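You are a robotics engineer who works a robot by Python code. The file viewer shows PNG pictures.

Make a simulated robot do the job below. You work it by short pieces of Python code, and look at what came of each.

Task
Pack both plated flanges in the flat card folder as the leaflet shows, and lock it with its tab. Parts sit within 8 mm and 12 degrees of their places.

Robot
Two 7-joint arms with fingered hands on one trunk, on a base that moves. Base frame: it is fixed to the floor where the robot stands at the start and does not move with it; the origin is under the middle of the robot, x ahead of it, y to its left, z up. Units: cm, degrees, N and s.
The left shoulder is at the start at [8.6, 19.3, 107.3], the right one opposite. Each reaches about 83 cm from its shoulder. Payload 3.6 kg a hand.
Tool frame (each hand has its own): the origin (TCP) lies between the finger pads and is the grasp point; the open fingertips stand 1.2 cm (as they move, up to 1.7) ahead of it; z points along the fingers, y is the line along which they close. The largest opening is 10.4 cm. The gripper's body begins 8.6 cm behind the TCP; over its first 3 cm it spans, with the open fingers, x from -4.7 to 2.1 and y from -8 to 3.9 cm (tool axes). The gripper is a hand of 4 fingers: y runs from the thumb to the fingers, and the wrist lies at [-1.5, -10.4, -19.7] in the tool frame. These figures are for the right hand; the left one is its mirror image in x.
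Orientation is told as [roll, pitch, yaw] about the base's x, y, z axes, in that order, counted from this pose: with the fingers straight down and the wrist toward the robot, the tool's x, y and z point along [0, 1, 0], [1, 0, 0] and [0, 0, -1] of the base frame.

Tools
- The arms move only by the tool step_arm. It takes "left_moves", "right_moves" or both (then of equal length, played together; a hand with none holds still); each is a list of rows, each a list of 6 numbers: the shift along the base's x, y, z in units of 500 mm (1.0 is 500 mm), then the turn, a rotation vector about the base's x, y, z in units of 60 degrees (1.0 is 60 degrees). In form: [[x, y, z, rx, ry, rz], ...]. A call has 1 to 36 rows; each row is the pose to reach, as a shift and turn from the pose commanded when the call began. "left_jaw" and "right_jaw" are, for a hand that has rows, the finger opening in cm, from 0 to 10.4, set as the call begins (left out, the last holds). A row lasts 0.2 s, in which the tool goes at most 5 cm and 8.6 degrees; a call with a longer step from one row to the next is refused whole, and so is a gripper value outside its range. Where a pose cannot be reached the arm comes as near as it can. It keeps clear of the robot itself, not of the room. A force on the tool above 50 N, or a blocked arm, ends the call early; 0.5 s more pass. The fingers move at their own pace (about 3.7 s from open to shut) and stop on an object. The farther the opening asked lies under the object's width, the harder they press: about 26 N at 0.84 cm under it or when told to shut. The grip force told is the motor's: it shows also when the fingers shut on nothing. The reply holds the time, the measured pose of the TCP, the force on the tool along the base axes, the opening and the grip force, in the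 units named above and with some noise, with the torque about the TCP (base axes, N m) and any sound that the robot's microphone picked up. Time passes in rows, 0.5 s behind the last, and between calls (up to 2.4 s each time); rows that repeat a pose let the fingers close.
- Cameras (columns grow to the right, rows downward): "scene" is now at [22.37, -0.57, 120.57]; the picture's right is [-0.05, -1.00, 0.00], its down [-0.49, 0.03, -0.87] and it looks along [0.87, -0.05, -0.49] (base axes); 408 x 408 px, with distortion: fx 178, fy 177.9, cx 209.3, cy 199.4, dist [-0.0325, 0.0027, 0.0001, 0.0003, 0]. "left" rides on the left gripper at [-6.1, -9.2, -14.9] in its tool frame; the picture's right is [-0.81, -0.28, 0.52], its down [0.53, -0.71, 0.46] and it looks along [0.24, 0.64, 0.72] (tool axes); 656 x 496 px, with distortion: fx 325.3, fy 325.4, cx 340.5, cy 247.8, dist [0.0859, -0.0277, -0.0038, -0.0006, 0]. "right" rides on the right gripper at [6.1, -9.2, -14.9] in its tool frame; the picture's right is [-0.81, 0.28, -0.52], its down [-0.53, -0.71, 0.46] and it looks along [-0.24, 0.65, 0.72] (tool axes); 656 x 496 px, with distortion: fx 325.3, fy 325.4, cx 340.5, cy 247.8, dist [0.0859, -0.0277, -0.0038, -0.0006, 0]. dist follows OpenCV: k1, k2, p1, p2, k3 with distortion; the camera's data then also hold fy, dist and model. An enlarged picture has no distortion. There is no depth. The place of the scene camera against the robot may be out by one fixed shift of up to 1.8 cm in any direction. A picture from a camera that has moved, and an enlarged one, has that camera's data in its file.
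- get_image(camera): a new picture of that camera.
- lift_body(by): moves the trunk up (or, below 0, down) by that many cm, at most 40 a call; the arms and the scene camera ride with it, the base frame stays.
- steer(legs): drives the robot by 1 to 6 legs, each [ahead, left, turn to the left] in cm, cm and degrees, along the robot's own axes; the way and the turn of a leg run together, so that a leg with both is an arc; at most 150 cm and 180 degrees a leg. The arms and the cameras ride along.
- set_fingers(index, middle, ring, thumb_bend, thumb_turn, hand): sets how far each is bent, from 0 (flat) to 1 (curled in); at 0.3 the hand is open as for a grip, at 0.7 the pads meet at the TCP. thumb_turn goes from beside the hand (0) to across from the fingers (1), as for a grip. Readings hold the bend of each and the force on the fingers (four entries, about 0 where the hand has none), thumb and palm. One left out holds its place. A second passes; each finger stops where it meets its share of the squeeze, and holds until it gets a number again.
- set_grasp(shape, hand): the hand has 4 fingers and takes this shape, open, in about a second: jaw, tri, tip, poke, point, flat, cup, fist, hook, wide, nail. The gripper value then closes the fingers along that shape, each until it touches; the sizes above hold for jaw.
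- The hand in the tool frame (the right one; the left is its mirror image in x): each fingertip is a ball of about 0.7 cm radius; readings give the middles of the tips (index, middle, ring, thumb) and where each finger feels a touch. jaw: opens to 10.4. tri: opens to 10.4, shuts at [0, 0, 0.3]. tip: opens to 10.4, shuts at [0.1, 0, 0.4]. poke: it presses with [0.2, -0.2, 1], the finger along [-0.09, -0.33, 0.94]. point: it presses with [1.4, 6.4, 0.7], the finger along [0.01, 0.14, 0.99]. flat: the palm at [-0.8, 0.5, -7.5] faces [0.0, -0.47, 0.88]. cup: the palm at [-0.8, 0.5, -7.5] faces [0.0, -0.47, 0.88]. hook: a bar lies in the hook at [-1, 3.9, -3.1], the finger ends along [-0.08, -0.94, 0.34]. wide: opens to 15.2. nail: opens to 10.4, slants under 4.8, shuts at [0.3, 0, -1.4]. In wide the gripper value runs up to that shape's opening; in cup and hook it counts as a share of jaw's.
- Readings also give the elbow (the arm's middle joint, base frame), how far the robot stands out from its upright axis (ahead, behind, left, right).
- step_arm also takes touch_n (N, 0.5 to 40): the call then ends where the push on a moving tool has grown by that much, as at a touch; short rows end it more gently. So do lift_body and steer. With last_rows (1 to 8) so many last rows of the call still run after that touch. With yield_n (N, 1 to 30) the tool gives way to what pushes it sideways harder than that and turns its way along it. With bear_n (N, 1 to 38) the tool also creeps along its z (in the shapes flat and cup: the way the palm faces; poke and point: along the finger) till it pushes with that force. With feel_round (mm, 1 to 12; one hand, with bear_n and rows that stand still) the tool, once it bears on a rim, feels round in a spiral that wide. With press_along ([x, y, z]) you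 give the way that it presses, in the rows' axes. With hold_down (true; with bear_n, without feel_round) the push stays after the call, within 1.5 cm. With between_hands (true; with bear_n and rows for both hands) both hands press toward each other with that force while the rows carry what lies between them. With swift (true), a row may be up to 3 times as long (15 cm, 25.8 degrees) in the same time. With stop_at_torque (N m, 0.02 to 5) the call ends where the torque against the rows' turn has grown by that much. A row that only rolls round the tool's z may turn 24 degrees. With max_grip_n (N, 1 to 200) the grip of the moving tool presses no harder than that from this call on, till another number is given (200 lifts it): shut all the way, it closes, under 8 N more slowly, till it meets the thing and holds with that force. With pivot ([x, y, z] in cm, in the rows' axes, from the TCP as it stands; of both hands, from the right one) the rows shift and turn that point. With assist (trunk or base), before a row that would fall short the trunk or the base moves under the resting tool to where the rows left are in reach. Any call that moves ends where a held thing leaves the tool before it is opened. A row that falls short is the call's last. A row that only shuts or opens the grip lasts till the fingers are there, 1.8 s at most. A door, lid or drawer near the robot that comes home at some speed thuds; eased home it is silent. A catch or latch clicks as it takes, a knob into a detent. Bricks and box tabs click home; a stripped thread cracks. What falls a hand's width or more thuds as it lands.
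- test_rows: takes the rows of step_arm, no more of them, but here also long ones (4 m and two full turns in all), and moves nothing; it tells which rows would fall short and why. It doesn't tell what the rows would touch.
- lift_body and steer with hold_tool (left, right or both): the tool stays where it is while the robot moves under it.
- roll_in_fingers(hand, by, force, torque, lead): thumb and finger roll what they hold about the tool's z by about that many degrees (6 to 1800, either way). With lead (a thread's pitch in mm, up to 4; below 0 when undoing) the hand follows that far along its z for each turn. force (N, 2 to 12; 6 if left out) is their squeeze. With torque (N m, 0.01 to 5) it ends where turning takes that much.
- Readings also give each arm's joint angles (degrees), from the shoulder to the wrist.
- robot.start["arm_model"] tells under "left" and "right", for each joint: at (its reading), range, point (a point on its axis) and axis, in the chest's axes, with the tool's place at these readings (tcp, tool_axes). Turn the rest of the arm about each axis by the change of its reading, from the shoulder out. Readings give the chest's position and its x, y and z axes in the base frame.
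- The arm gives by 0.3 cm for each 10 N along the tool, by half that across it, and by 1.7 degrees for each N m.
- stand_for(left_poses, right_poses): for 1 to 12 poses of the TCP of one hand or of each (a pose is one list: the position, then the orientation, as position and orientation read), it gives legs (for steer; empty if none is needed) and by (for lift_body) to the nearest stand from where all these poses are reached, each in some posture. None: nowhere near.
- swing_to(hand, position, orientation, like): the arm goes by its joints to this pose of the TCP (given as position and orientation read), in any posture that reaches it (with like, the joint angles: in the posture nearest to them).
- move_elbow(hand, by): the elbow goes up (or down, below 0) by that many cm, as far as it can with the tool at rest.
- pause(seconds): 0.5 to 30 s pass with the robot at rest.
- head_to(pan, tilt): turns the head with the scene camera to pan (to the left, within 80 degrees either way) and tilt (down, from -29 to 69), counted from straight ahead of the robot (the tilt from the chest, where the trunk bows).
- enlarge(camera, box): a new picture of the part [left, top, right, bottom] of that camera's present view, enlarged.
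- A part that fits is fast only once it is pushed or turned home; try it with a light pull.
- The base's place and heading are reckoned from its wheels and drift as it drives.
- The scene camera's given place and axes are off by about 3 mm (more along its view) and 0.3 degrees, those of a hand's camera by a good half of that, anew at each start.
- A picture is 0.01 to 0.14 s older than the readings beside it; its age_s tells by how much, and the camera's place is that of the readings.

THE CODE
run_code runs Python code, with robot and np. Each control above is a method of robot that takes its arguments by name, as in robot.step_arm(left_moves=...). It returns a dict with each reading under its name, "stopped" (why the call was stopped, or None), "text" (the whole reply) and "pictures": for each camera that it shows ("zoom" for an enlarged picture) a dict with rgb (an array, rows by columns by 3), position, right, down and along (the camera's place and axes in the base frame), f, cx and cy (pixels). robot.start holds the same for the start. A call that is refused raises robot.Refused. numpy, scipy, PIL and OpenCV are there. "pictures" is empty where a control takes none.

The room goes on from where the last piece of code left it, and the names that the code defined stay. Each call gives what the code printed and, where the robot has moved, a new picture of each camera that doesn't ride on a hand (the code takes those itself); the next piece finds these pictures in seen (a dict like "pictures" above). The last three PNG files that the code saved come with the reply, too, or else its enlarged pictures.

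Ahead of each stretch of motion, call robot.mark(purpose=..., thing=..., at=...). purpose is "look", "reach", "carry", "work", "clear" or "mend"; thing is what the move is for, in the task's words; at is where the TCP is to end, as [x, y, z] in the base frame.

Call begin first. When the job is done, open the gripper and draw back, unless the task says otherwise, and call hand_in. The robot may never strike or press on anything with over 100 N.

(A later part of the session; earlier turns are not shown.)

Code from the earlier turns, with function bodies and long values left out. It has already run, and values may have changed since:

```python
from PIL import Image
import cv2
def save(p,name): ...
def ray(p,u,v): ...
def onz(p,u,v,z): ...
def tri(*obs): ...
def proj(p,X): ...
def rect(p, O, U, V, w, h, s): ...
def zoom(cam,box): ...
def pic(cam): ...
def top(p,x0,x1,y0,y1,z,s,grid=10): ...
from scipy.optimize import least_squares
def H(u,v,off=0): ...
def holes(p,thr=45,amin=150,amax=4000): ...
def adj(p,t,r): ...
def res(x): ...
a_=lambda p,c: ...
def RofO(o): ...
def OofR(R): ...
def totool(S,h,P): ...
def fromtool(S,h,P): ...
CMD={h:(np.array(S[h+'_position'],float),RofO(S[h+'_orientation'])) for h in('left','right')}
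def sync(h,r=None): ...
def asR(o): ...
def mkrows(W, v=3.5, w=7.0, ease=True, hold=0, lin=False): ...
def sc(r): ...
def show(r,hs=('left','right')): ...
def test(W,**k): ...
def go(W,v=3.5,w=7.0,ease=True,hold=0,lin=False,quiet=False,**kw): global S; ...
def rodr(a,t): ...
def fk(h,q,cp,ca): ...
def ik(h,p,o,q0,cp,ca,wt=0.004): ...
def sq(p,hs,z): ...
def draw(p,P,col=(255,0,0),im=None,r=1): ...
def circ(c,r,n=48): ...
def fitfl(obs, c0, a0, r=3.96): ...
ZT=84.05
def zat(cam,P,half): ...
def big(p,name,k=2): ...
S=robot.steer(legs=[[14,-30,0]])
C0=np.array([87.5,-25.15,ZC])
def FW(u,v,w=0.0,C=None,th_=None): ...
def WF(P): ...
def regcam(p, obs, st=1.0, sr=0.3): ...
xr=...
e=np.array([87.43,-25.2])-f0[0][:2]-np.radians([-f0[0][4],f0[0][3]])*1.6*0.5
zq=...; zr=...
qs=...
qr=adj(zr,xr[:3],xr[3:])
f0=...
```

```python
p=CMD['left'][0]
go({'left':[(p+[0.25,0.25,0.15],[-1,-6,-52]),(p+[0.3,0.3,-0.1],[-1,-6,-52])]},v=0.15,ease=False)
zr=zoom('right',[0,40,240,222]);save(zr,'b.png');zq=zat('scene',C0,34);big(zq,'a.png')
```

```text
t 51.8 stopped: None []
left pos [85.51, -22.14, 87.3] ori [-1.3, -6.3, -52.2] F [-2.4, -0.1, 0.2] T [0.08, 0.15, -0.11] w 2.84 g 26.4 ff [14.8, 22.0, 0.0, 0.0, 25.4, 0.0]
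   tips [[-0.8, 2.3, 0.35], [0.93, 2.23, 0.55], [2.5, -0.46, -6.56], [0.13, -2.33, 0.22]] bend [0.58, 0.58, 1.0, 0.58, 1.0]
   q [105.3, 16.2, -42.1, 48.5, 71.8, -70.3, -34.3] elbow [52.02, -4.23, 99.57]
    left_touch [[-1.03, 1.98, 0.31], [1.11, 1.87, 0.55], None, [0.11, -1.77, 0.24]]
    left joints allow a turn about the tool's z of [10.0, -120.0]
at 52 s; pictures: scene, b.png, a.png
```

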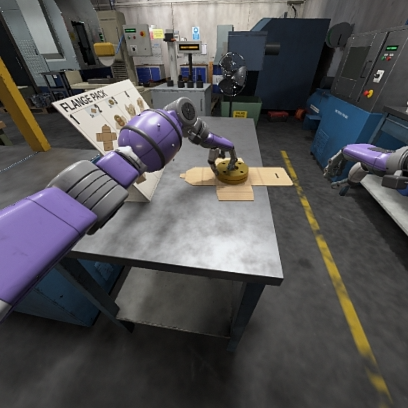

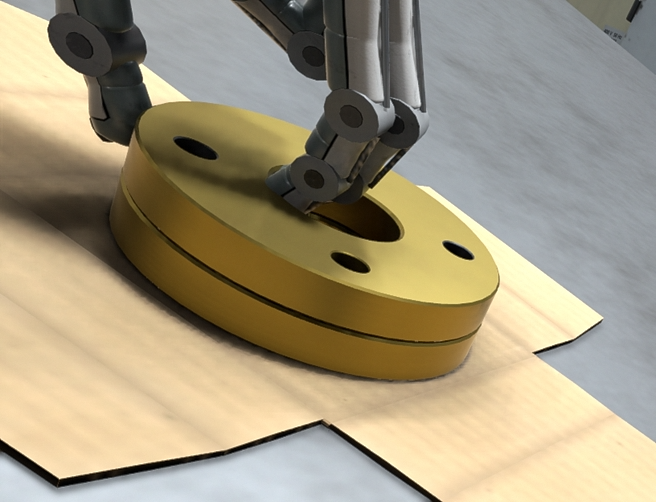

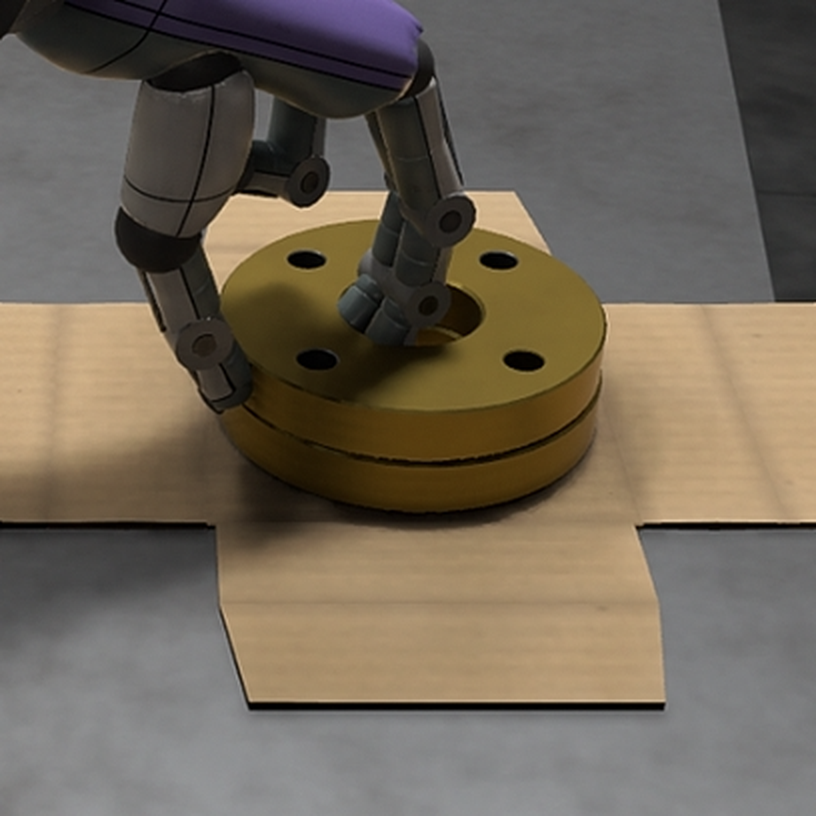

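```python
robot.mark(purpose='clear',thing='plated flange',at=[66,-11,95])
go({'left':[(CMD['left'][0]+[-0.08,0,0.25],[-1,-6,-52])]},hold=2,left_jaw=5.2,quiet=True)
print(S['left_width'],S['left_finger forces'])
p=CMD['left'][0];b=np.array([13.5,-30.1,0]);pR=CMD['right'][0];eR=b+[52,-21,94]
W={'left':[(p+[0,0,2.6],[0,-6,-53]),(p+[-5,2,6],[0,-4,-60]),(b+[50,19,94],[0,0,-75])],
   'right':[(pR+(eR-pR)*0.1,[0,-22,25]),(pR+(eR-pR)*0.35,[0,-16,39]),(eR,[0,0,75])]}
if S['left_width']>4.8 and test(W,v=2.6):
    go(W,v=2.6)
    zq=zat('scene',C0,34);big(zq,'a.png');print(S['stands out'])
```

```text
5.17 [0.0, 0.1, 0.0, 0.1, 0.0, 0.0]
12 rows: every row is in reach
left fingertips at the last pose, as now bent (base frame): [[63.7, -14.8, 93.5], [65.3, -14.1, 93.5], [65.8, -9.7, 100.0], [62.8, -7.8, 93.6]]
right fingertips at the last pose, as now bent (base frame): [[65.0, -49.4, 93.8], [66.7, -49.8, 93.8], [68.4, -50.2, 94.2], [64.8, -52.5, 93.8]]
t 55.8 stopped: None []
left pos [63.52, -11.15, 93.88] ori [0.0, -0.1, -74.9] F [0.1, -0.4, 0.2] T [0.01, 0.01, 0.02] w 5.25 g 0.1 ff [0.0, 0.1, 0.0, 0.0, 0.0, 0.0]
   tips [[-0.97, 3.33, 0.43], [0.88, 3.3, 0.33], [2.51, -0.72, -5.61], [0.0, -3.38, 0.23]] bend [0.5, 0.5, 0.95, 0.5, 1.0]
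   q [90.5, 49.7, -30.5, 103.7, 95.1, -93.7, -29.8] elbow [41.73, 11.93, 97.71]
    left joints allow a turn about the tool's z of [140.0, -210.0]
right pos [65.22, -50.87, 94.08] ori [-0.2, -0.3, 74.9] F [0.6, -0.6, -0.6] T [0.01, -0.01, 0.02] w 1.67 g 0.0 ff [0.1, 0.0, 0.0, 0.1, 0.0, 0.0]
   tips [[0.57, 1.34, 0.3], [-1.08, 1.52, 0.44], [-2.77, 1.48, 0.0], [0.01, -1.63, 0.29]] bend [0.64, 0.64, 0.64, 0.63, 1.0]
   q [95.8, 51.8, -37.1, 97.6, 98.3, -91.1, -34.9] elbow [41.19, -72.66, 99.64]
    right joints allow a turn about the tool's z of [210.0, -130.0]
[56.8, 28.4, 49.9, 50.5]
at 56 s; pictures: scene, a.png
```

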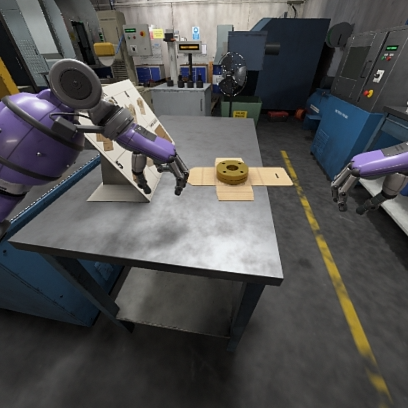

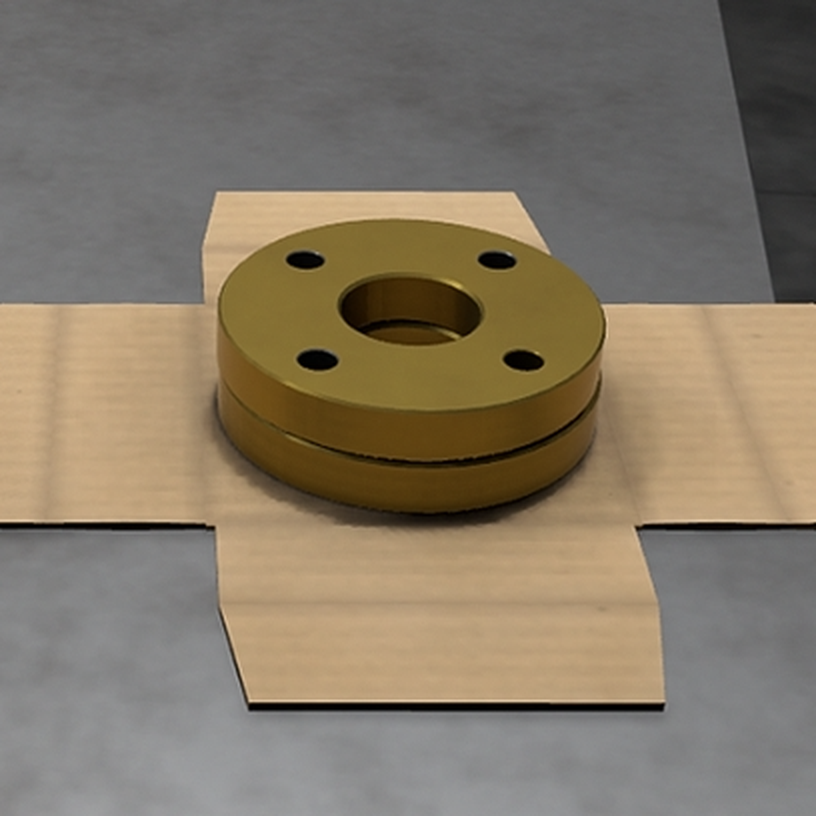

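```python
def simlegs(s,legs,n=20):
    s=np.array(s,float);out=[s.copy()]
    for a,l,t in legs:
        for i in range(n):
            h_=np.radians(s[2]+t/n/2);s=s+[(a*np.cos(h_)-l*np.sin(h_))/n,(a*np.sin(h_)+l*np.cos(h_))/n,t/n];out.append(s.copy())
    return np.array(out)
st=S['robot x, y, heading'];goal=np.r_[FW(0,-52)[:2],101.4]
L1=[[-1.5,-11,3.5],[0,-65,90]]
s_=least_squares(lambda x:simlegs(st,L1+[list(x)])[-1]-goal,[0,-40,8]);legs=L1+[[round(float(a),1) for a in s_.x]];print(st,goal,legs)
P=simlegs(st,legs);print(P[::5]);print(np.linalg.norm(P[:,:2]-[53.3,-38.3],axis=1).min())
robot.mark(purpose='reach',thing='card folder',at=list(FW(-19,0,10)))
S=robot.steer(legs=legs);show(S);sync('left');sync('right');print(S['robot x, y, heading'],S['stands out'])
```

```text
[13.49, -30.08, -0.1] [ 97.78 -76.12 101.4 ] [[-1.5, -11, 3.5], [0, -65, 90], [-1.5, -41.9, 8.0]]
[[ 13.49 -30.08  -0.1 ]
 [ 13.13 -32.83   0.77]
 [ 12.81 -35.59   1.65]
 [ 12.54 -38.35   2.52]
 [ 12.31 -41.12   3.4 ]
 [ 16.39 -56.74  25.9 ]
 [ 26.15 -69.61  48.4 ]
 [ 40.08 -77.77  70.9 ]
 [ 56.08 -79.98  93.4 ]
 [ 66.55 -79.55  95.4 ]
 [ 77.   -78.76  97.4 ]
 [ 87.42 -77.6   99.4 ]
 [ 97.79 -76.07 101.4 ]]
40.5348081014529
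t 67.3 stopped: None ['cut short: leg 2']
left pos [69.52, -31.06, 93.91] ori [0.0, -0.1, 27.0] F [1.1, 1.1, -0.3] T [-0.03, -0.01, 0.03] w 5.25 g 0.1 ff [0.1, 0.0, 0.0, 0.1, 0.0, 0.1]
   tips [[-0.97, 3.33, 0.43], [0.88, 3.3, 0.33], [2.51, -0.72, -5.61], [0.0, -3.38, 0.23]] bend [0.5, 0.5, 0.95, 0.5, 1.0]
   q [90.6, 49.6, -30.5, 103.4, 95.2, -93.8, -29.9] elbow [51.48, -57.35, 97.69]
right pos [107.93, -21.17, 93.99] ori [0.0, -0.3, 176.8] F [-0.5, 0.0, 0.1] T [0.03, 0.0, 0.02] w 1.67 g 0.0 ff [0.0, 0.0, 0.0, 0.0, 0.0, 0.0]
   tips [[0.57, 1.34, 0.3], [-1.08, 1.52, 0.44], [-2.77, 1.48, 0.0], [0.01, -1.63, 0.29]] bend [0.64, 0.64, 0.64, 0.63, 1.0]
   q [95.8, 51.8, -37.1, 97.7, 98.3, -91.1, -34.8] elbow [134.59, -39.86, 99.74]
    cut short leg 2
[98.07, -75.9, 101.9] [56.8, 28.4, 49.9, 50.5]
at 67 s; pictures: scene
```

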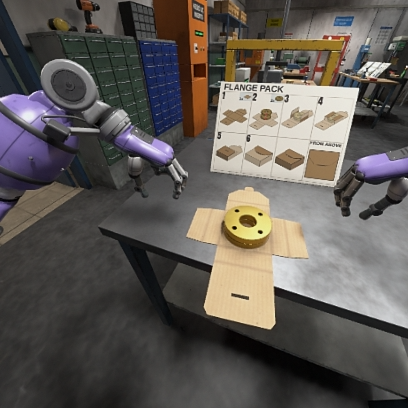

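```python
print(S['text'][-600:])
za=zoom('scene',[208,75,288,155]);zb=zoom('scene',[278,78,358,158]);zc=zoom('scene',[205,120,275,190]);zd=zoom('scene',[272,120,347,195])
big(np.vstack([np.hstack([za['rgb'],zb['rgb']]),np.hstack([zc['rgb'],zd['rgb']])]),'a.png',1.6)
zq=zoom('scene',[172,182,324,334]);big(zq,'b.png',2.5)
pl=pic('left');pr=pic('right');Image.fromarray(np.hstack([pl['rgb'],pr['rgb']])).save('c.png')
```

```text
ight_bend: [0.64, 0.64, 0.64, 0.63, 1.0]
right_finger forces: [0.0, 0.0, 0.0, 0.0, 0.0, 0.0]
right_fingertips: [[0.57, 1.34, 0.3], [-1.08, 1.52, 0.44], [-2.77, 1.48, 0.0], [0.01, -1.63, 0.29]]
right_joint angles: [95.8, 51.8, -37.1, 97.7, 98.3, -91.1, -34.8]
right_elbow: [134.59, -39.86, 99.74]
trunk travel left (down, up): [-30.4, 23.2]
robot x, y, heading: [98.07, -75.9, 101.9]
stands out: [56.8, 28.4, 49.9, 50.5]
chest position: [96.97, -69.1, 108.49]
chest axes: [[-0.1679, 0.8112, -0.5601], [-0.9793, -0.2026, 0.0002], [-0.1133, 0.5486, 0.8284]]
head pan, tilt: [11.9, 40.0]
cut short: leg 2
at 67 s; pictures: a.png, b.png, c.png
```

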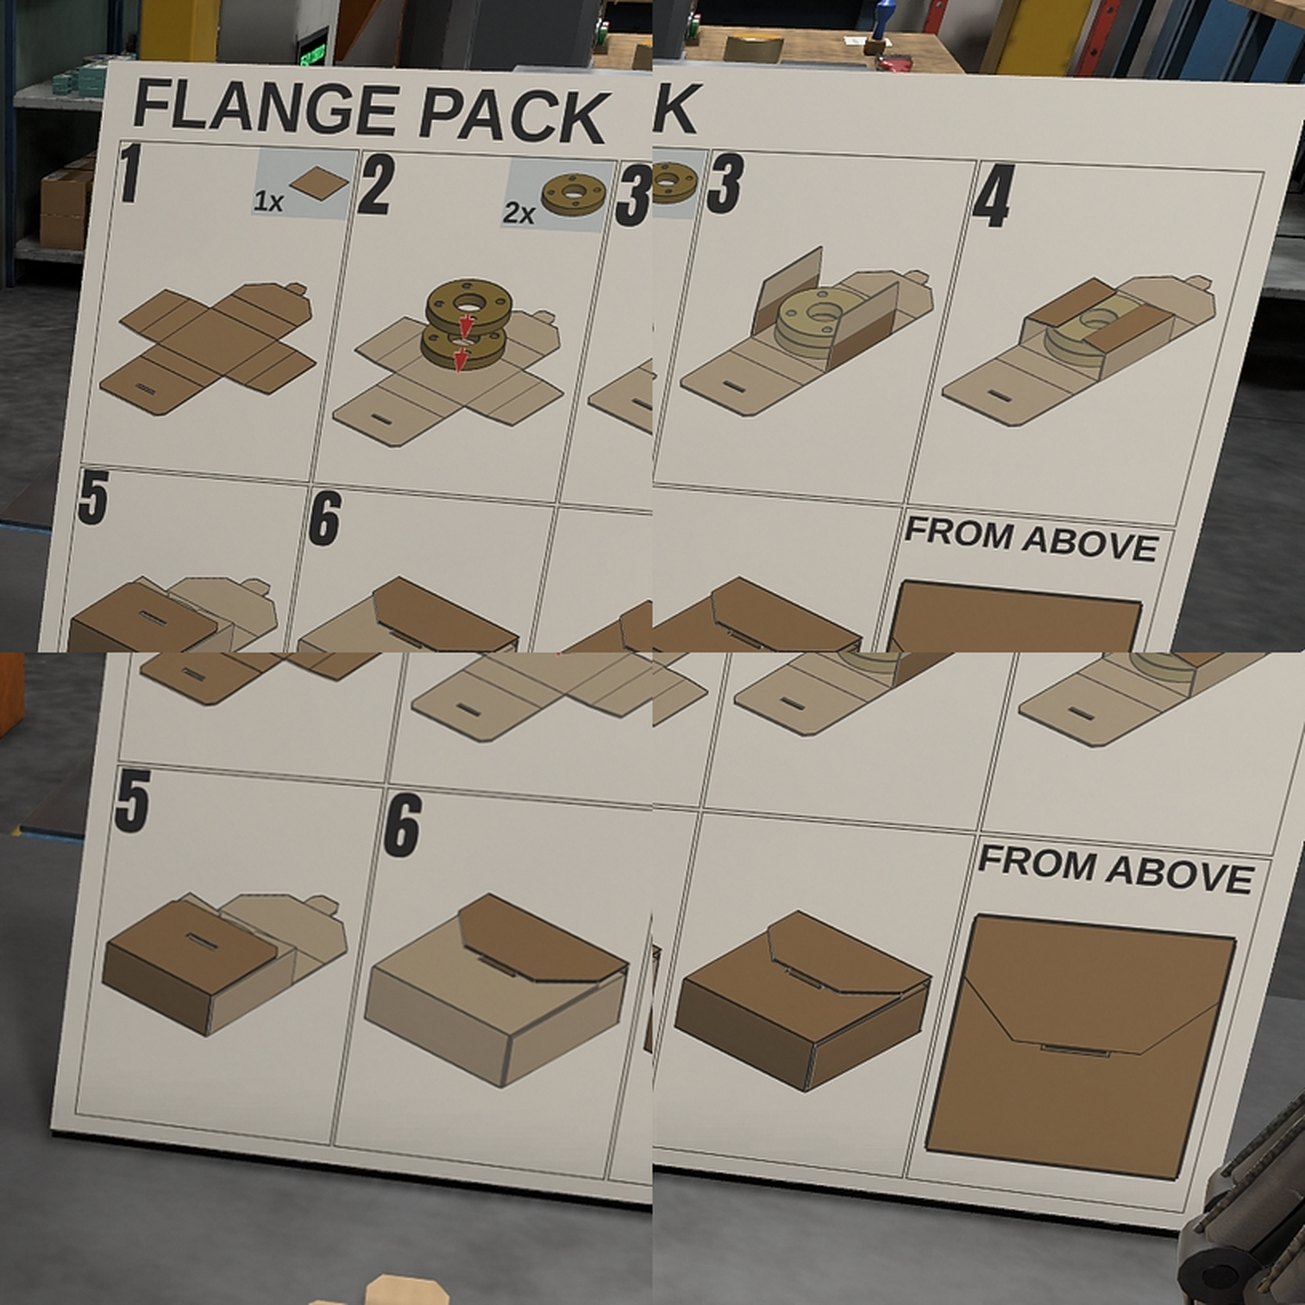

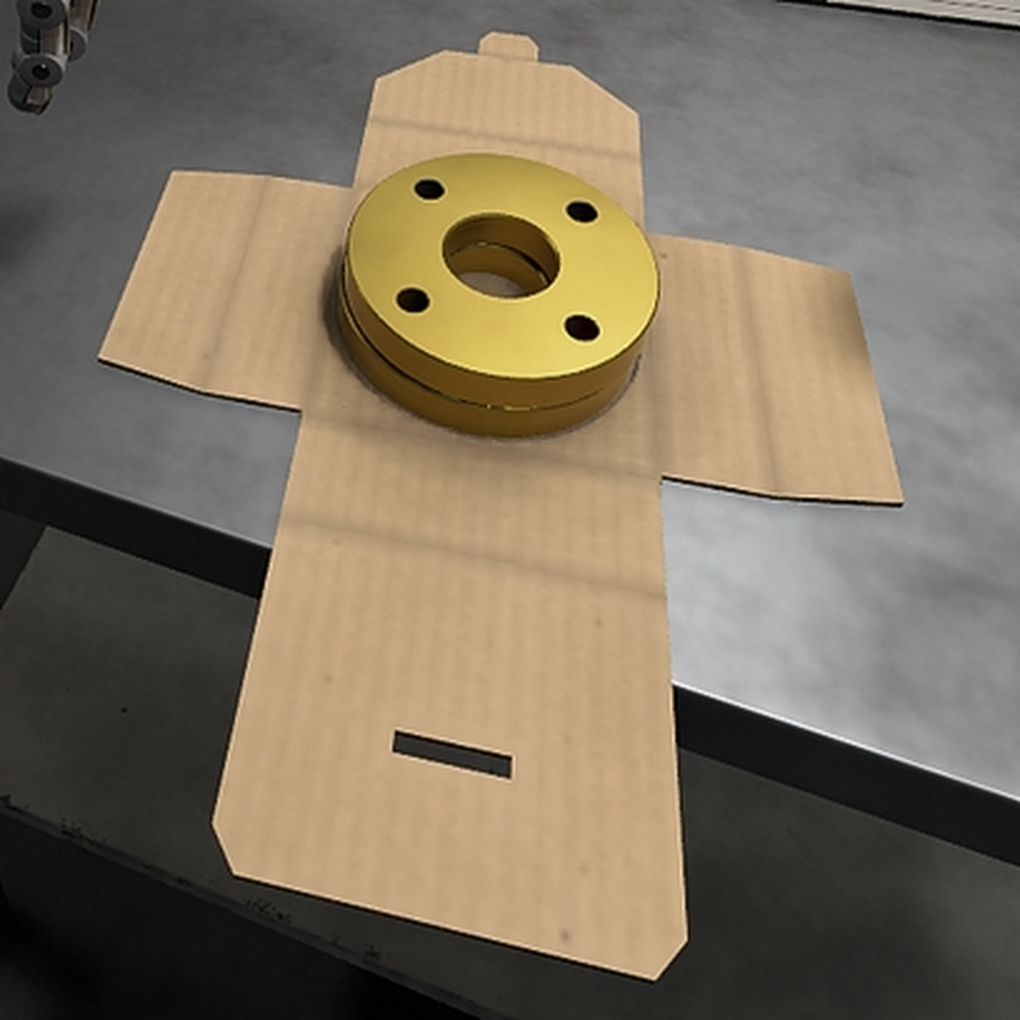

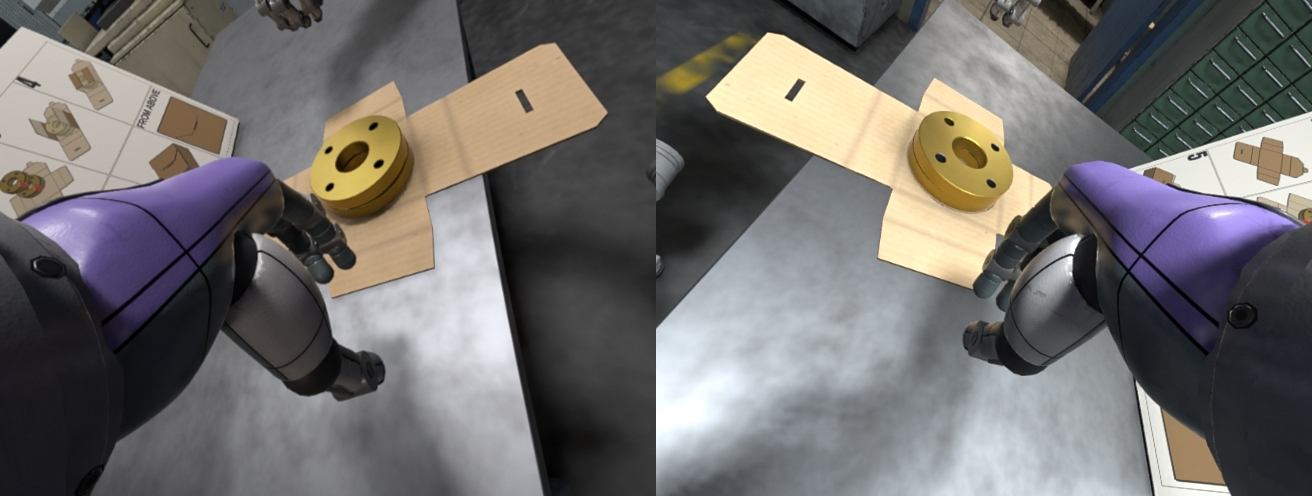

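```python
def sub(p,uv,w=4):
    g=cv2.cvtColor(np.ascontiguousarray(p['rgb']),cv2.COLOR_RGB2GRAY)
    return cv2.cornerSubPix(g,np.array([[uv]],np.float32),(w,w),(-1,-1),(3,30,0.01))[0,0]
K=lambda u,v,k=2.5:((u+.5)/k-.5,(v+.5)/k-.5)
t_=.32
P2={'LN':[('s',zq,*K(99,357)),('l',pl,433.5,268),('r',pr,933.5-656,78.5)],
'LF':[('s',zq,*K(171,171)),('l',pl,332,297)],
'RN':[('s',zq,*K(904,502)),('l',pl,392.5,81.5),('r',pr,878.5-656,258.5)],
'iL':[('s',zq,*K(302,409)),('l',pl,426.5,196.5)],
'iR':[('s',zq,*K(661,476)),('r',pr,892-656,187)],
'eL1':[('s',zq,*K(212,824)),('l',pl,597.5,125),('r',pr,783-656,35.5)],
'eL2':[('s',zq,*K(233,873)),('l',pl,607,112.5),('r',pr,767.5-656,32.5)],
'eR2':[('s',zq,*K(656,980)),('l',pl,554.5,42.5),('r',pr,706-656,96.5)],
'eR1':[('s',zq,*K(689,941)),('l',pl,537,46),('r',pr,717-656,111)],
'hNL':[('s',zq,*K(412,300)),('l',pl,379,163.5),('r',pr,949-656,121.5)],
'hNR':[('s',zq,*K(582,328)),('l',pl,373.5,126.5),('r',pr,941-656,158)],
'hFR':[('s',zq,*K(582,211)),('l',pl,328,150),('r',pr,991-656,183.5)],
'hFL':[('s',zq,*K(429,188)),('l',pl,328.5,188.5),('r',pr,994-656,146)]}
def bundle(pts,flat,zprior=None):
    keys=list(pts);X0=np.array([tri(*[a[1:] for a in pts[k]])[0] for k in keys])
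    def res(x):
        c={'s':x[0:6],'l':x[6:12],'r':x[12:18]};X=x[19:].reshape(-1,3);o=[]
        for k,P in zip(keys,X):
            for cam,p,u,v in pts[k]:
                q=adj(p,c[cam][:3],c[cam][3:]);o+=list((proj(q,P)[0]-[u,v])/0.6)
            if k in flat:o.append((P[2]-x[18])/0.04)
        o+=list(x[0:3]/1.0)+list(x[3:6]/0.3)+list(x[6:9]/0.18)+list(x[9:12]/0.22)+list(x[12:15]/0.18)+list(x[15:18]/0.22)
        if zprior:o.append((x[18]-zprior)/0.1)
        return np.array(o)
    sol=least_squares(res,np.r_[np.zeros(18),84.4,X0.ravel()]);x=sol.x
    print(sol.cost,x[:18].reshape(3,6),x[18]);return dict(zip(keys,x[19:].reshape(-1,3))),{'s':x[0:6].copy(),'l':x[6:12].copy(),'r':x[12:18].copy()}
X2,cal=bundle(P2,['LN','LF','RN','iL','iR'],84.4)
d=X2['RN']-X2['LN'];TH=np.degrees(np.arctan2(d[1],d[0]));t=np.radians(TH)
C0=(X2['RN']+X2['LN'])/2+5.07*np.array([-np.sin(t),np.cos(t),0]);print(TH,C0)
for k in X2:print(k,WF(X2[k]))
def ftop(p,w,u0=-15,u1=15,v0=-21,v1=20,s=25):
    im=rect(p,FW(u0,v1,w),FW(1,0)-FW(0,0),FW(0,-1)-FW(0,0),u1-u0,v1-v0,s).copy()
    for u in range(int(u0),int(u1)+1):
        for v in range(int(v0),int(v1)+1):
            cv2.circle(im,(int((u-u0)*s),int((v1-v)*s)),2 if (u%5==0 and v%5==0) else 0,(255,0,0),-1)
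    return im
Image.fromarray(ftop(a_(zq,'s'),X2['LN'][2]-ZT)).save('a.png')
```

```text
17.017546898511082 [[-0.65  0.39 -0.9  -0.14 -0.17 -0.1 ]
 [ 0.01  0.01 -0.11 -0.16  0.06 -0.01]
 [ 0.01 -0.02  0.17  0.1   0.17  0.09]] 84.39035964548025
11.12773664773051 [ 88.29 -25.55  84.37]
LN [-13.56  -5.07   0.32]
LF [-13.52   4.86   0.36]
RN [13.56 -5.07  0.33]
iL [-6.03 -5.81  0.34]
iR [ 5.93 -5.82  0.35]
eL1 [ -5.97 -18.93   0.43]
eL2 [ -5.18 -19.86   0.41]
eR2 [  5.11 -19.88   0.43]
eR1 [  5.96 -18.85   0.35]
hNL [-2.8  -2.85  3.55]
hNR [ 2.84 -2.81  3.51]
hFR [2.87 2.82 3.52]
hFL [-2.87  2.82  3.54]
at 67 s; pictures: a.png
```

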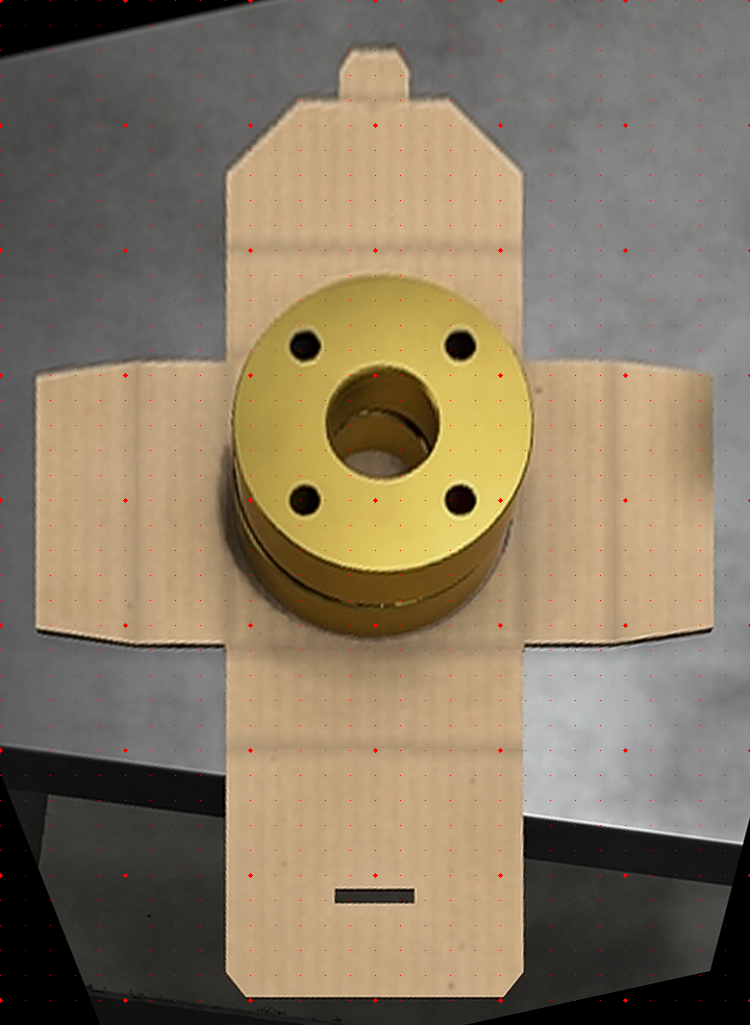

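```python
C0=FW(0,-0.07,0.32);TH=11.15
def OF(roll,pitch,yaw): return [roll,pitch,TH+90+yaw]
def tipsF(h,r=None):
    r=r or S;return WF(fromtool(r,h,r[h+'_fingertips']))
def touchF(h,r=None):
    r=r or S;return [None if t is None else WF(fromtool(r,h,t)).round(2).tolist() for t in r.get(h+'_touch',[])]
def at(uvw,o,pt=(0,0,0)): return (FW(*uvw)-asR(o)@np.array(pt,float),o)
robot.mark(purpose='reach',thing='side flaps of the card folder',at=list(FW(12,0,1)))
S=robot.set_grasp(shape='nail',hand='right')
S=robot.set_grasp(shape='nail',hand='left');show(S)
W={'left':[at((-13.0,0,3.6),OF(0,-10,-90))],'right':[at((13.0,0,3.6),OF(0,-10,90))]}
if test(W,v=1.2):
    go(W,v=1.2,left_jaw=4.0,right_jaw=4.0)
    print(tipsF('left'),tipsF('right'))
    zl=zat('scene',FW(-13,0,6),34);zr=zat('scene',FW(13,0,6),34);big(np.hstack([zl['rgb'],zr['rgb']]),'a.png')
    hl=zat('left',S['left_position'],130);hr=zat('right',S['right_position'],130);big(np.hstack([hl['rgb'],hr['rgb']]),'b.png',1.2)
```

```text
t 69.3 stopped: None []
left pos [69.51, -31.07, 93.9] ori [0.0, -0.1, 27.0] F [-0.3, 0.0, 0.0] T [-0.01, 0.01, 0.0] w 9.82 g 0.0 ff [0.1, 0.1, 0.1, 0.0, 0.1, 0.0]
   tips [[-0.09, 5.85, 0.2], [0.9, -0.38, -4.32], [2.51, -0.72, -5.61], [-0.04, -5.89, 0.18]] bend [0.31, 0.91, 0.95, 0.34, 0.98]
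   q [90.6, 49.6, -30.5, 103.4, 95.2, -93.8, -29.9] elbow [51.48, -57.35, 97.69]
right pos [107.93, -21.17, 94.0] ori [0.0, -0.3, 176.8] F [0.4, 0.0, -0.6] T [0.0, 0.0, 0.0] w 9.77 g 0.1 ff [0.0, 0.1, 0.1, 0.0, 0.0, 0.1]
   tips [[0.08, 5.81, 0.22], [-0.92, -0.4, -4.73], [-2.51, -0.75, -5.53], [-0.04, -5.93, 0.1]] bend [0.3, 0.93, 0.95, 0.34, 0.97]
   q [95.8, 51.8, -37.1, 97.7, 98.3, -91.1, -34.8] elbow [134.59, -39.86, 99.74]
8 rows: every row is in reach
left fingertips at the last pose, as now bent (base frame): [[81.1, -26.9, 88.4], [74.0, -27.4, 92.1], [73.3, -25.9, 92.8], [69.7, -29.2, 86.4]]
right fingertips at the last pose, as now bent (base frame): [[95.5, -24.2, 88.6], [102.2, -22.0, 92.3], [102.4, -20.4, 93.1], [106.8, -22.0, 86.7]]
t 71.8 stopped: None []
left pos [75.34, -28.22, 87.65] ori [0.0, -9.7, 11.3] F [-0.3, 0.0, -0.2] T [-0.04, -0.02, 0.0] w 4.06 g 0.0 ff [0.0, 0.0, 0.0, 0.0, 0.0, 0.1]
   tips [[-0.29, 2.67, -1.38], [0.9, -0.43, -4.76], [2.51, -0.72, -5.61], [-0.13, -2.76, -1.47]] bend [0.65, 0.93, 0.95, 0.43, 1.0]
   q [84.4, 39.7, -32.6, 94.2, 97.5, -89.2, -49.4] elbow [55.2, -55.32, 93.28]
    left joints allow a turn about the tool's z of [130.0, -200.0]
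right pos [101.09, -23.03, 87.72] ori [0.0, -10.1, -169.0] F [-0.3, -0.5, 0.2] T [0.0, 0.0, 0.03] w 4.1 g 0.1 ff [0.1, 0.1, 0.1, 0.0, 0.0, 0.0]
   tips [[0.16, 2.65, -1.38], [-0.92, -0.4, -4.73], [-2.46, -0.73, -5.5], [0.08, -2.64, -1.46]] bend [0.64, 0.93, 0.95, 0.44, 1.0]
   q [86.3, 44.1, -37.4, 95.4, 101.6, -84.6, -49.7] elbow [131.48, -39.81, 94.69]
    right joints allow a turn about the tool's z of [200.0, -130.0]
[[-10.83  -0.33   5.41]
 [-14.45   0.85   8.22]
 [-14.89   2.46   9.01]
 [-16.19  -0.18   4.58]] [[10.67 -0.09  5.49]
 [14.27  0.98  8.26]
 [14.73  2.52  8.96]
 [15.9  -0.02  4.64]]
at 72 s; pictures: scene, a.png, b.png
```

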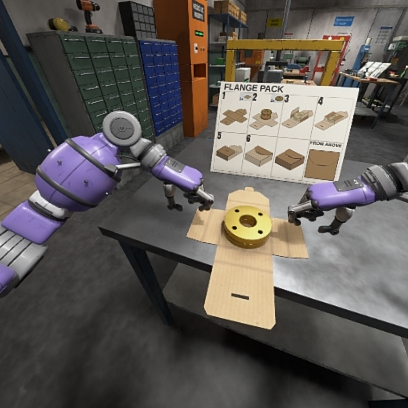

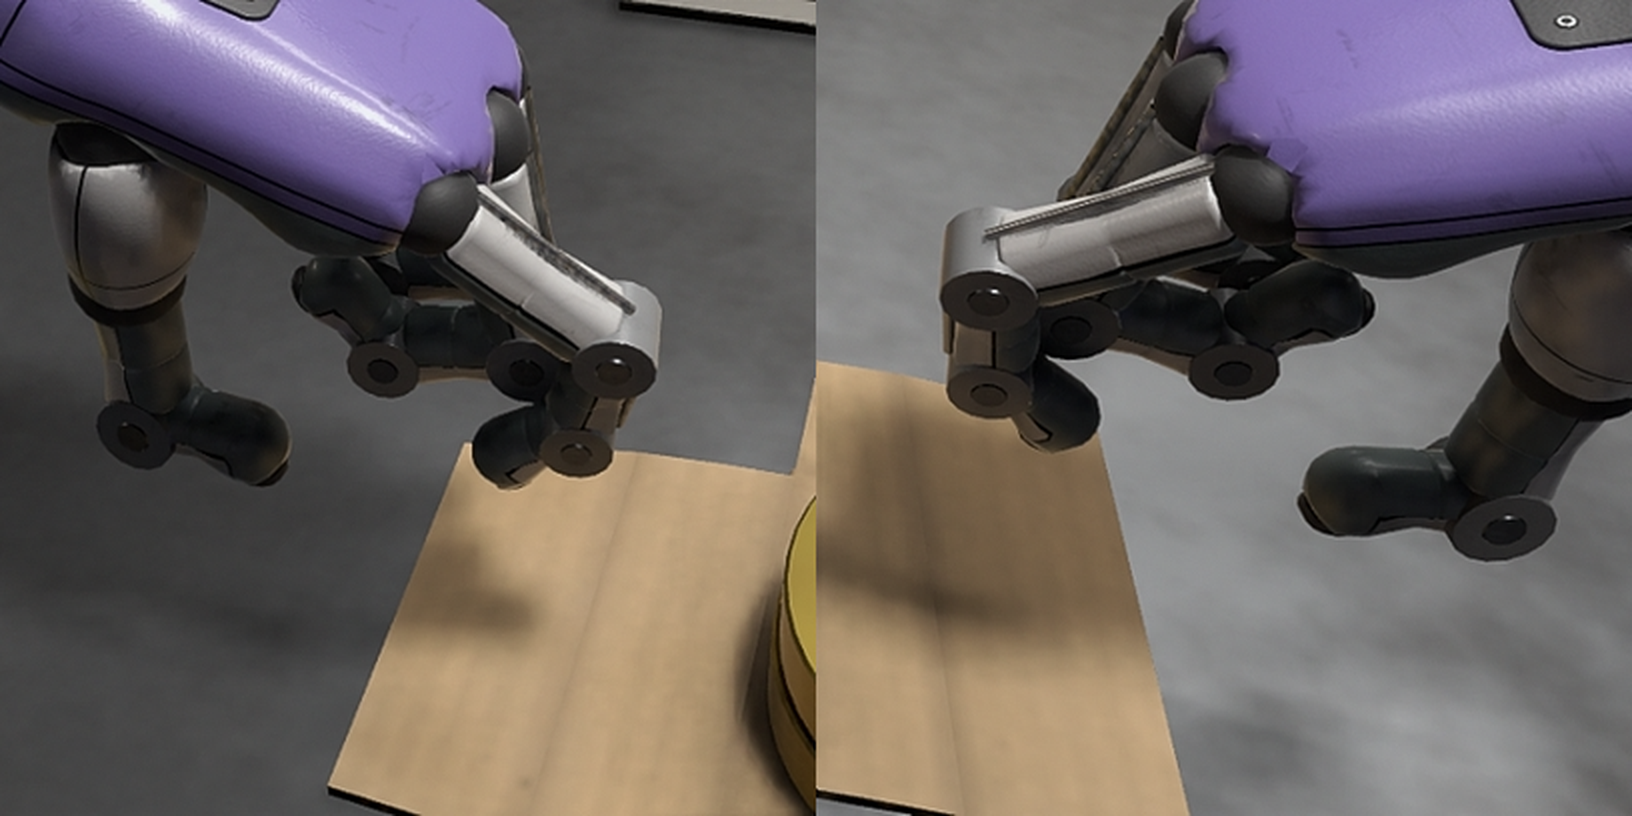

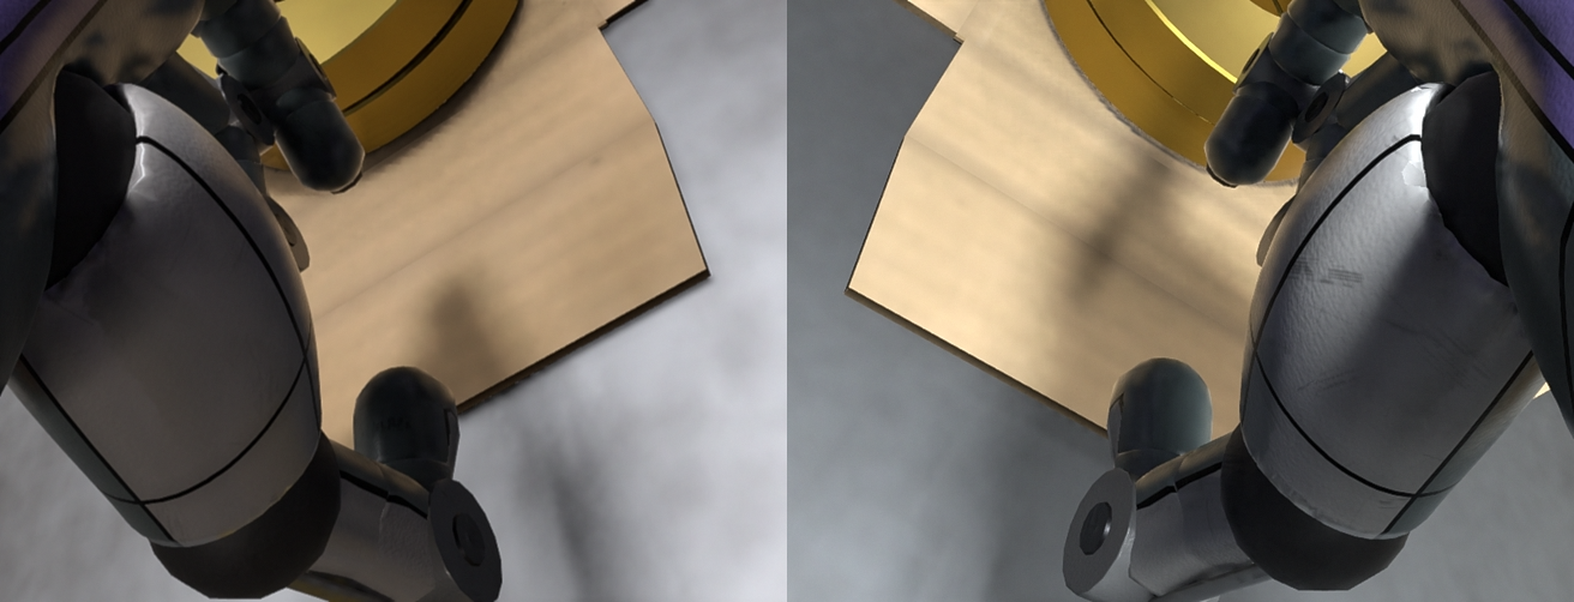

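```python
def onv(p,u,v,vv=0.0):
    o,d=ray(p,u,v);n=FW(0,1)-FW(0,0);return WF(o+d*((FW(0,vv)-o)@n)/(d@n))
def onu(p,u,v,uu=0.0):
    o,d=ray(p,u,v);n=FW(1,0)-FW(0,0);return WF(o+d*((FW(uu,0)-o)@n)/(d@n))
for h,o in [('right',[(a_(zr,'s'),*H(1505,528,816)),(hr,1098/1.2-656,520/1.2)]),('left',[(a_(zl,'s'),*H(131,433)),(hl,469/1.2,530/1.2)])]:
    P,e=tri(*o);print(h,'IP',totool(S,h,P),WF(P),e)
for h,o in [('right',[(a_(zr,'s'),*H(1345,488,816)),(hr,1161/1.2-656,405/1.2)]),('left',[(a_(zl,'s'),*H(252,445)),(hl,405/1.2,415/1.2)])]:
    P,e=tri(*o);print(h,'tip',totool(S,h,P),WF(P),e)
for h,o in [('right',[(a_(zr,'s'),*H(1063,415,816)),(hr,1245/1.2-656,148/1.2)]),('left',[(a_(zl,'s'),*H(508,450)),(hl,326/1.2,153/1.2)])]:
    P,e=tri(*o);print(h,'itip',totool(S,h,P),WF(P),e)
print('DIP',onv(a_(zr,'s'),*H(988,396,816),-1.2),'PIP',onv(a_(zr,'s'),*H(986,301,816),-1.7))
```

```text
right IP [ 0.88 -4.74 -2.02] [18.06 -0.82  4.83] [0.07, 0.07]
left IP [-0.95 -5.01 -2.31] [-18.55  -1.01   5.04] [0.01, 0.01]
right tip [ 0.2  -2.47 -1.29] [15.7  -0.14  4.5 ] [0.08, 0.08]
left tip [-0.3  -2.81 -1.54] [-16.26  -0.35   4.65] [0.07, 0.07]
right itip [ 0.31  2.86 -1.34] [10.46 -0.23  5.49] [0.01, 0.01]
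left itip [-0.37  2.59 -1.56] [-10.93  -0.41   5.58] [0.02, 0.02]
DIP [ 8.7  -1.2   6.59] PIP [ 7.84 -1.7   9.27]
at 72 s; pictures: none, as the robot has not moved
```

```python
def th(h): return np.array(S[h+'_fingertips'][3])
def ix(h): return np.array(S[h+'_fingertips'][0])
def info():
    for h in('left','right'):
        t=np.radians(TH);F=np.array(S[h+'_contact_force']);T=tipsF(h)
        print(h,'idx',T[0],'thumb',T[3],'touch',touchF(h),'Fuvw',np.array([F[0]*np.cos(t)+F[1]*np.sin(t),-F[0]*np.sin(t)+F[1]*np.cos(t),F[2]]),'ff',S[h+'_finger forces'])
def view2(PL,PR,half=34,hh=110):
    global zl,zr,hl,hr
    zl=zat('scene',FW(*PL),half);zr=zat('scene',FW(*PR),half);big(np.hstack([zl['rgb'],zr['rgb']]),'a.png',1.7)
    hl=zat('left',S['left_position'],hh);hr=zat('right',S['right_position'],hh);big(np.hstack([hl['rgb'],hr['rgb']]),'b.png',1)
oL=OF(0,-10,-90);oR=OF(0,-10,90);tL=th('left');tR=th('right')
go({'left':[at((-14.7,0,1.45),oL,tL)],'right':[at((14.8,0,1.45),oR,tR)]},v=1.0,quiet=True);info()
robot.mark(purpose='work',thing='side flaps of the card folder',at=list(FW(10,0,0)))
dU=FW(1,0)-FW(0,0);dV=FW(0,1)-FW(0,0);dZ=np.array([0,0,1.])
go({'left':[(CMD['left'][0]+0.2*dU,None)],'right':[(CMD['right'][0]-0.2*dU,None)]},v=0.04,ease=False,bear_n=3,quiet=True);print(S['stopped']);info()
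view2((-13,0,2),(13,0,2),26)
```

```text
left idx [-9.51  0.13  2.4 ] thumb [-14.88   0.27   1.57] touch [] Fuvw [ 0.39 -0.08 -0.5 ] ff [0.0, 0.1, 0.0, 0.1, 0.0, 0.1]
right idx [ 9.5  -0.05  2.32] thumb [14.72  0.02  1.47] touch [] Fuvw [-0.19 -0.47  0.1 ] ff [0.0, 0.0, 0.0, 0.1, 0.0, 0.0]
None
left idx [-9.27  0.08  1.61] thumb [-14.64   0.22   0.78] touch [] Fuvw [ 0.39 -0.08  0.1 ] ff [0.1, 0.1, 0.1, 0.0, 0.0, 0.0]
right idx [ 9.27 -0.17  1.77] thumb [14.49 -0.1   0.92] touch [] Fuvw [-0.96 -0.22 -0.7 ] ff [0.0, 0.0, 0.0, 0.0, 0.1, 0.0]
at 75 s; pictures: scene, a.png, b.png
```

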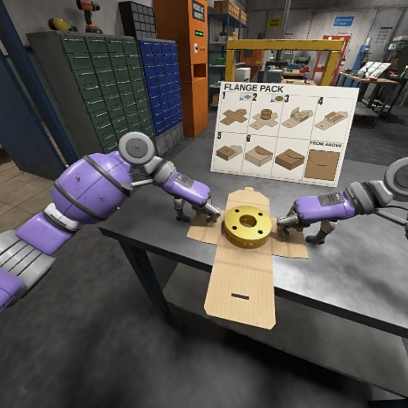

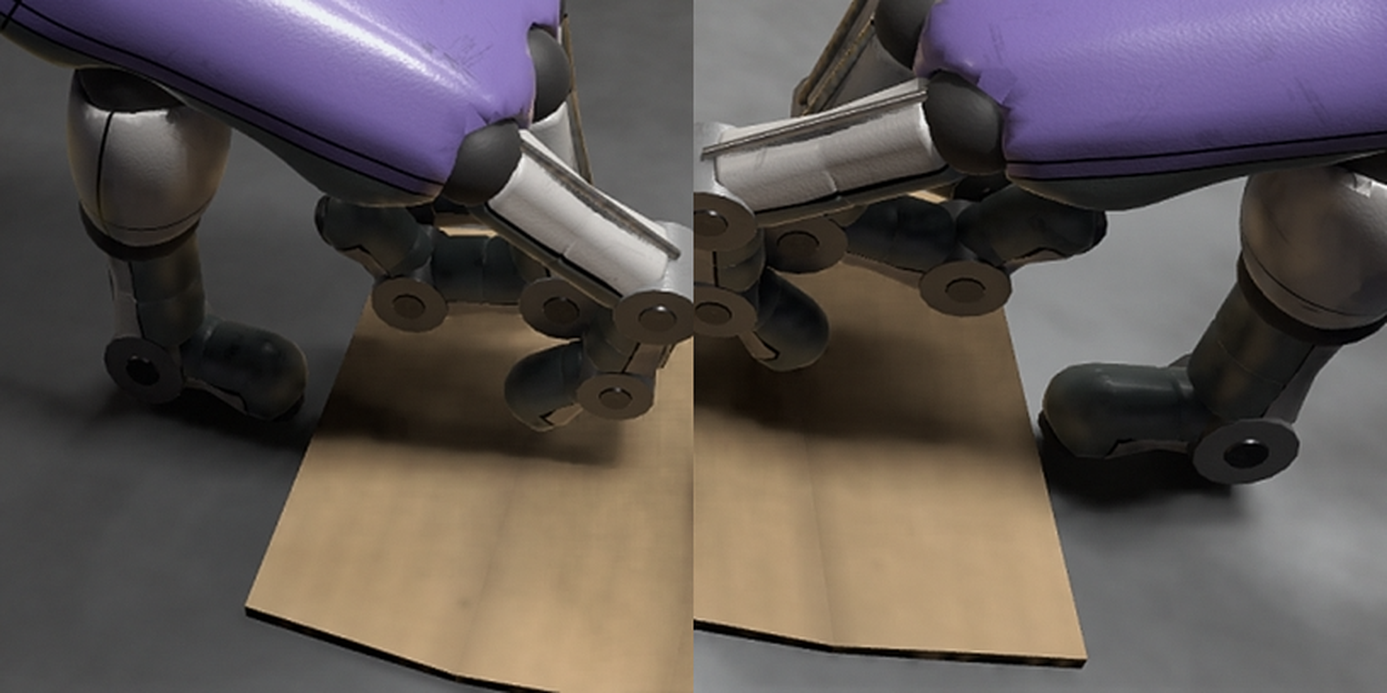

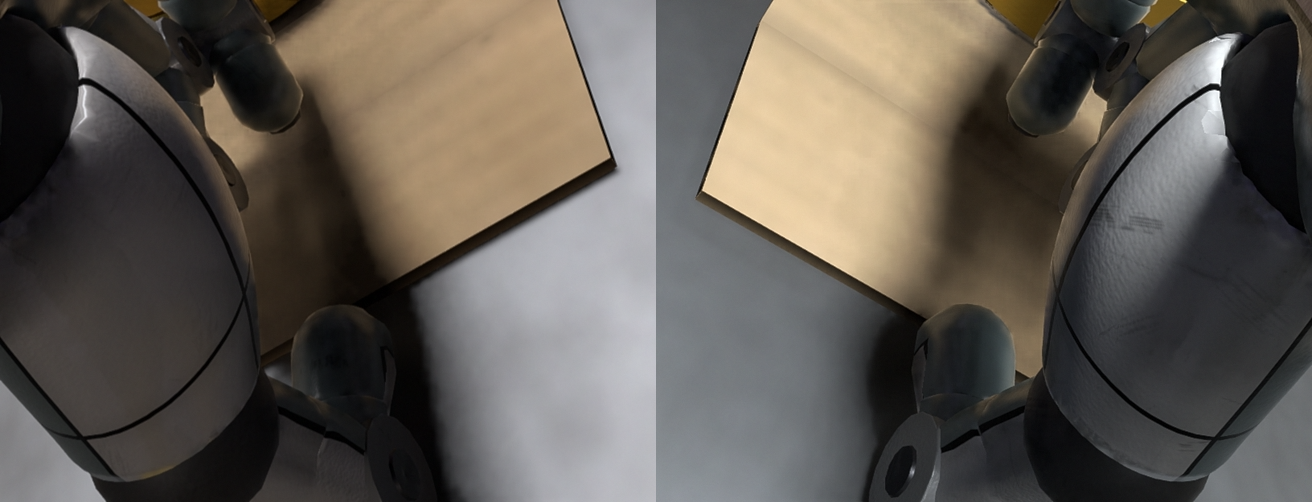

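```python
def raw(rows,**kw):
    global S
    S=robot.step_arm(**{h+'_moves':sc(np.array(r,float)) for h,r in rows.items()},**kw)
    for h in rows: sync(h)
    print('t',S['time'],'stopped',S['stopped'],{k:S[k] for k in S if k not in robot.start and not k.endswith('touch') and 'allow' not in k})
ss=[0,0,0,0.05,0.15,0.3,0.45,0.6,0.75,0.9,1.0]
raw({'left':[np.r_[s*1.25*dU,0,0,0] for s in ss],'right':[np.r_[-s*1.1*dU,0,0,0] for s in ss]},bear_n=3);info()
view2((-13,0,2),(13,0,2),26)
```

```text
t 77.8 stopped None {}
left idx [-8.39  0.19  1.67] thumb [-14.1    0.22   0.86] touch [None, None, None, [-13.5, 0.53, 0.09]] Fuvw [-12.18   0.77   2.9 ] ff [0.0, 0.0, 0.0, 0.0, 12.5, 0.0]
right idx [8.65 0.02 1.87] thumb [14.35 -0.1   0.85] touch [None, None, None, [13.69, 0.29, 0.05]] Fuvw [13.1  1.8  3. ] ff [0.0, 0.0, 0.1, 0.0, 13.5, 0.0]
at 78 s; pictures: scene, a.png, b.png
```

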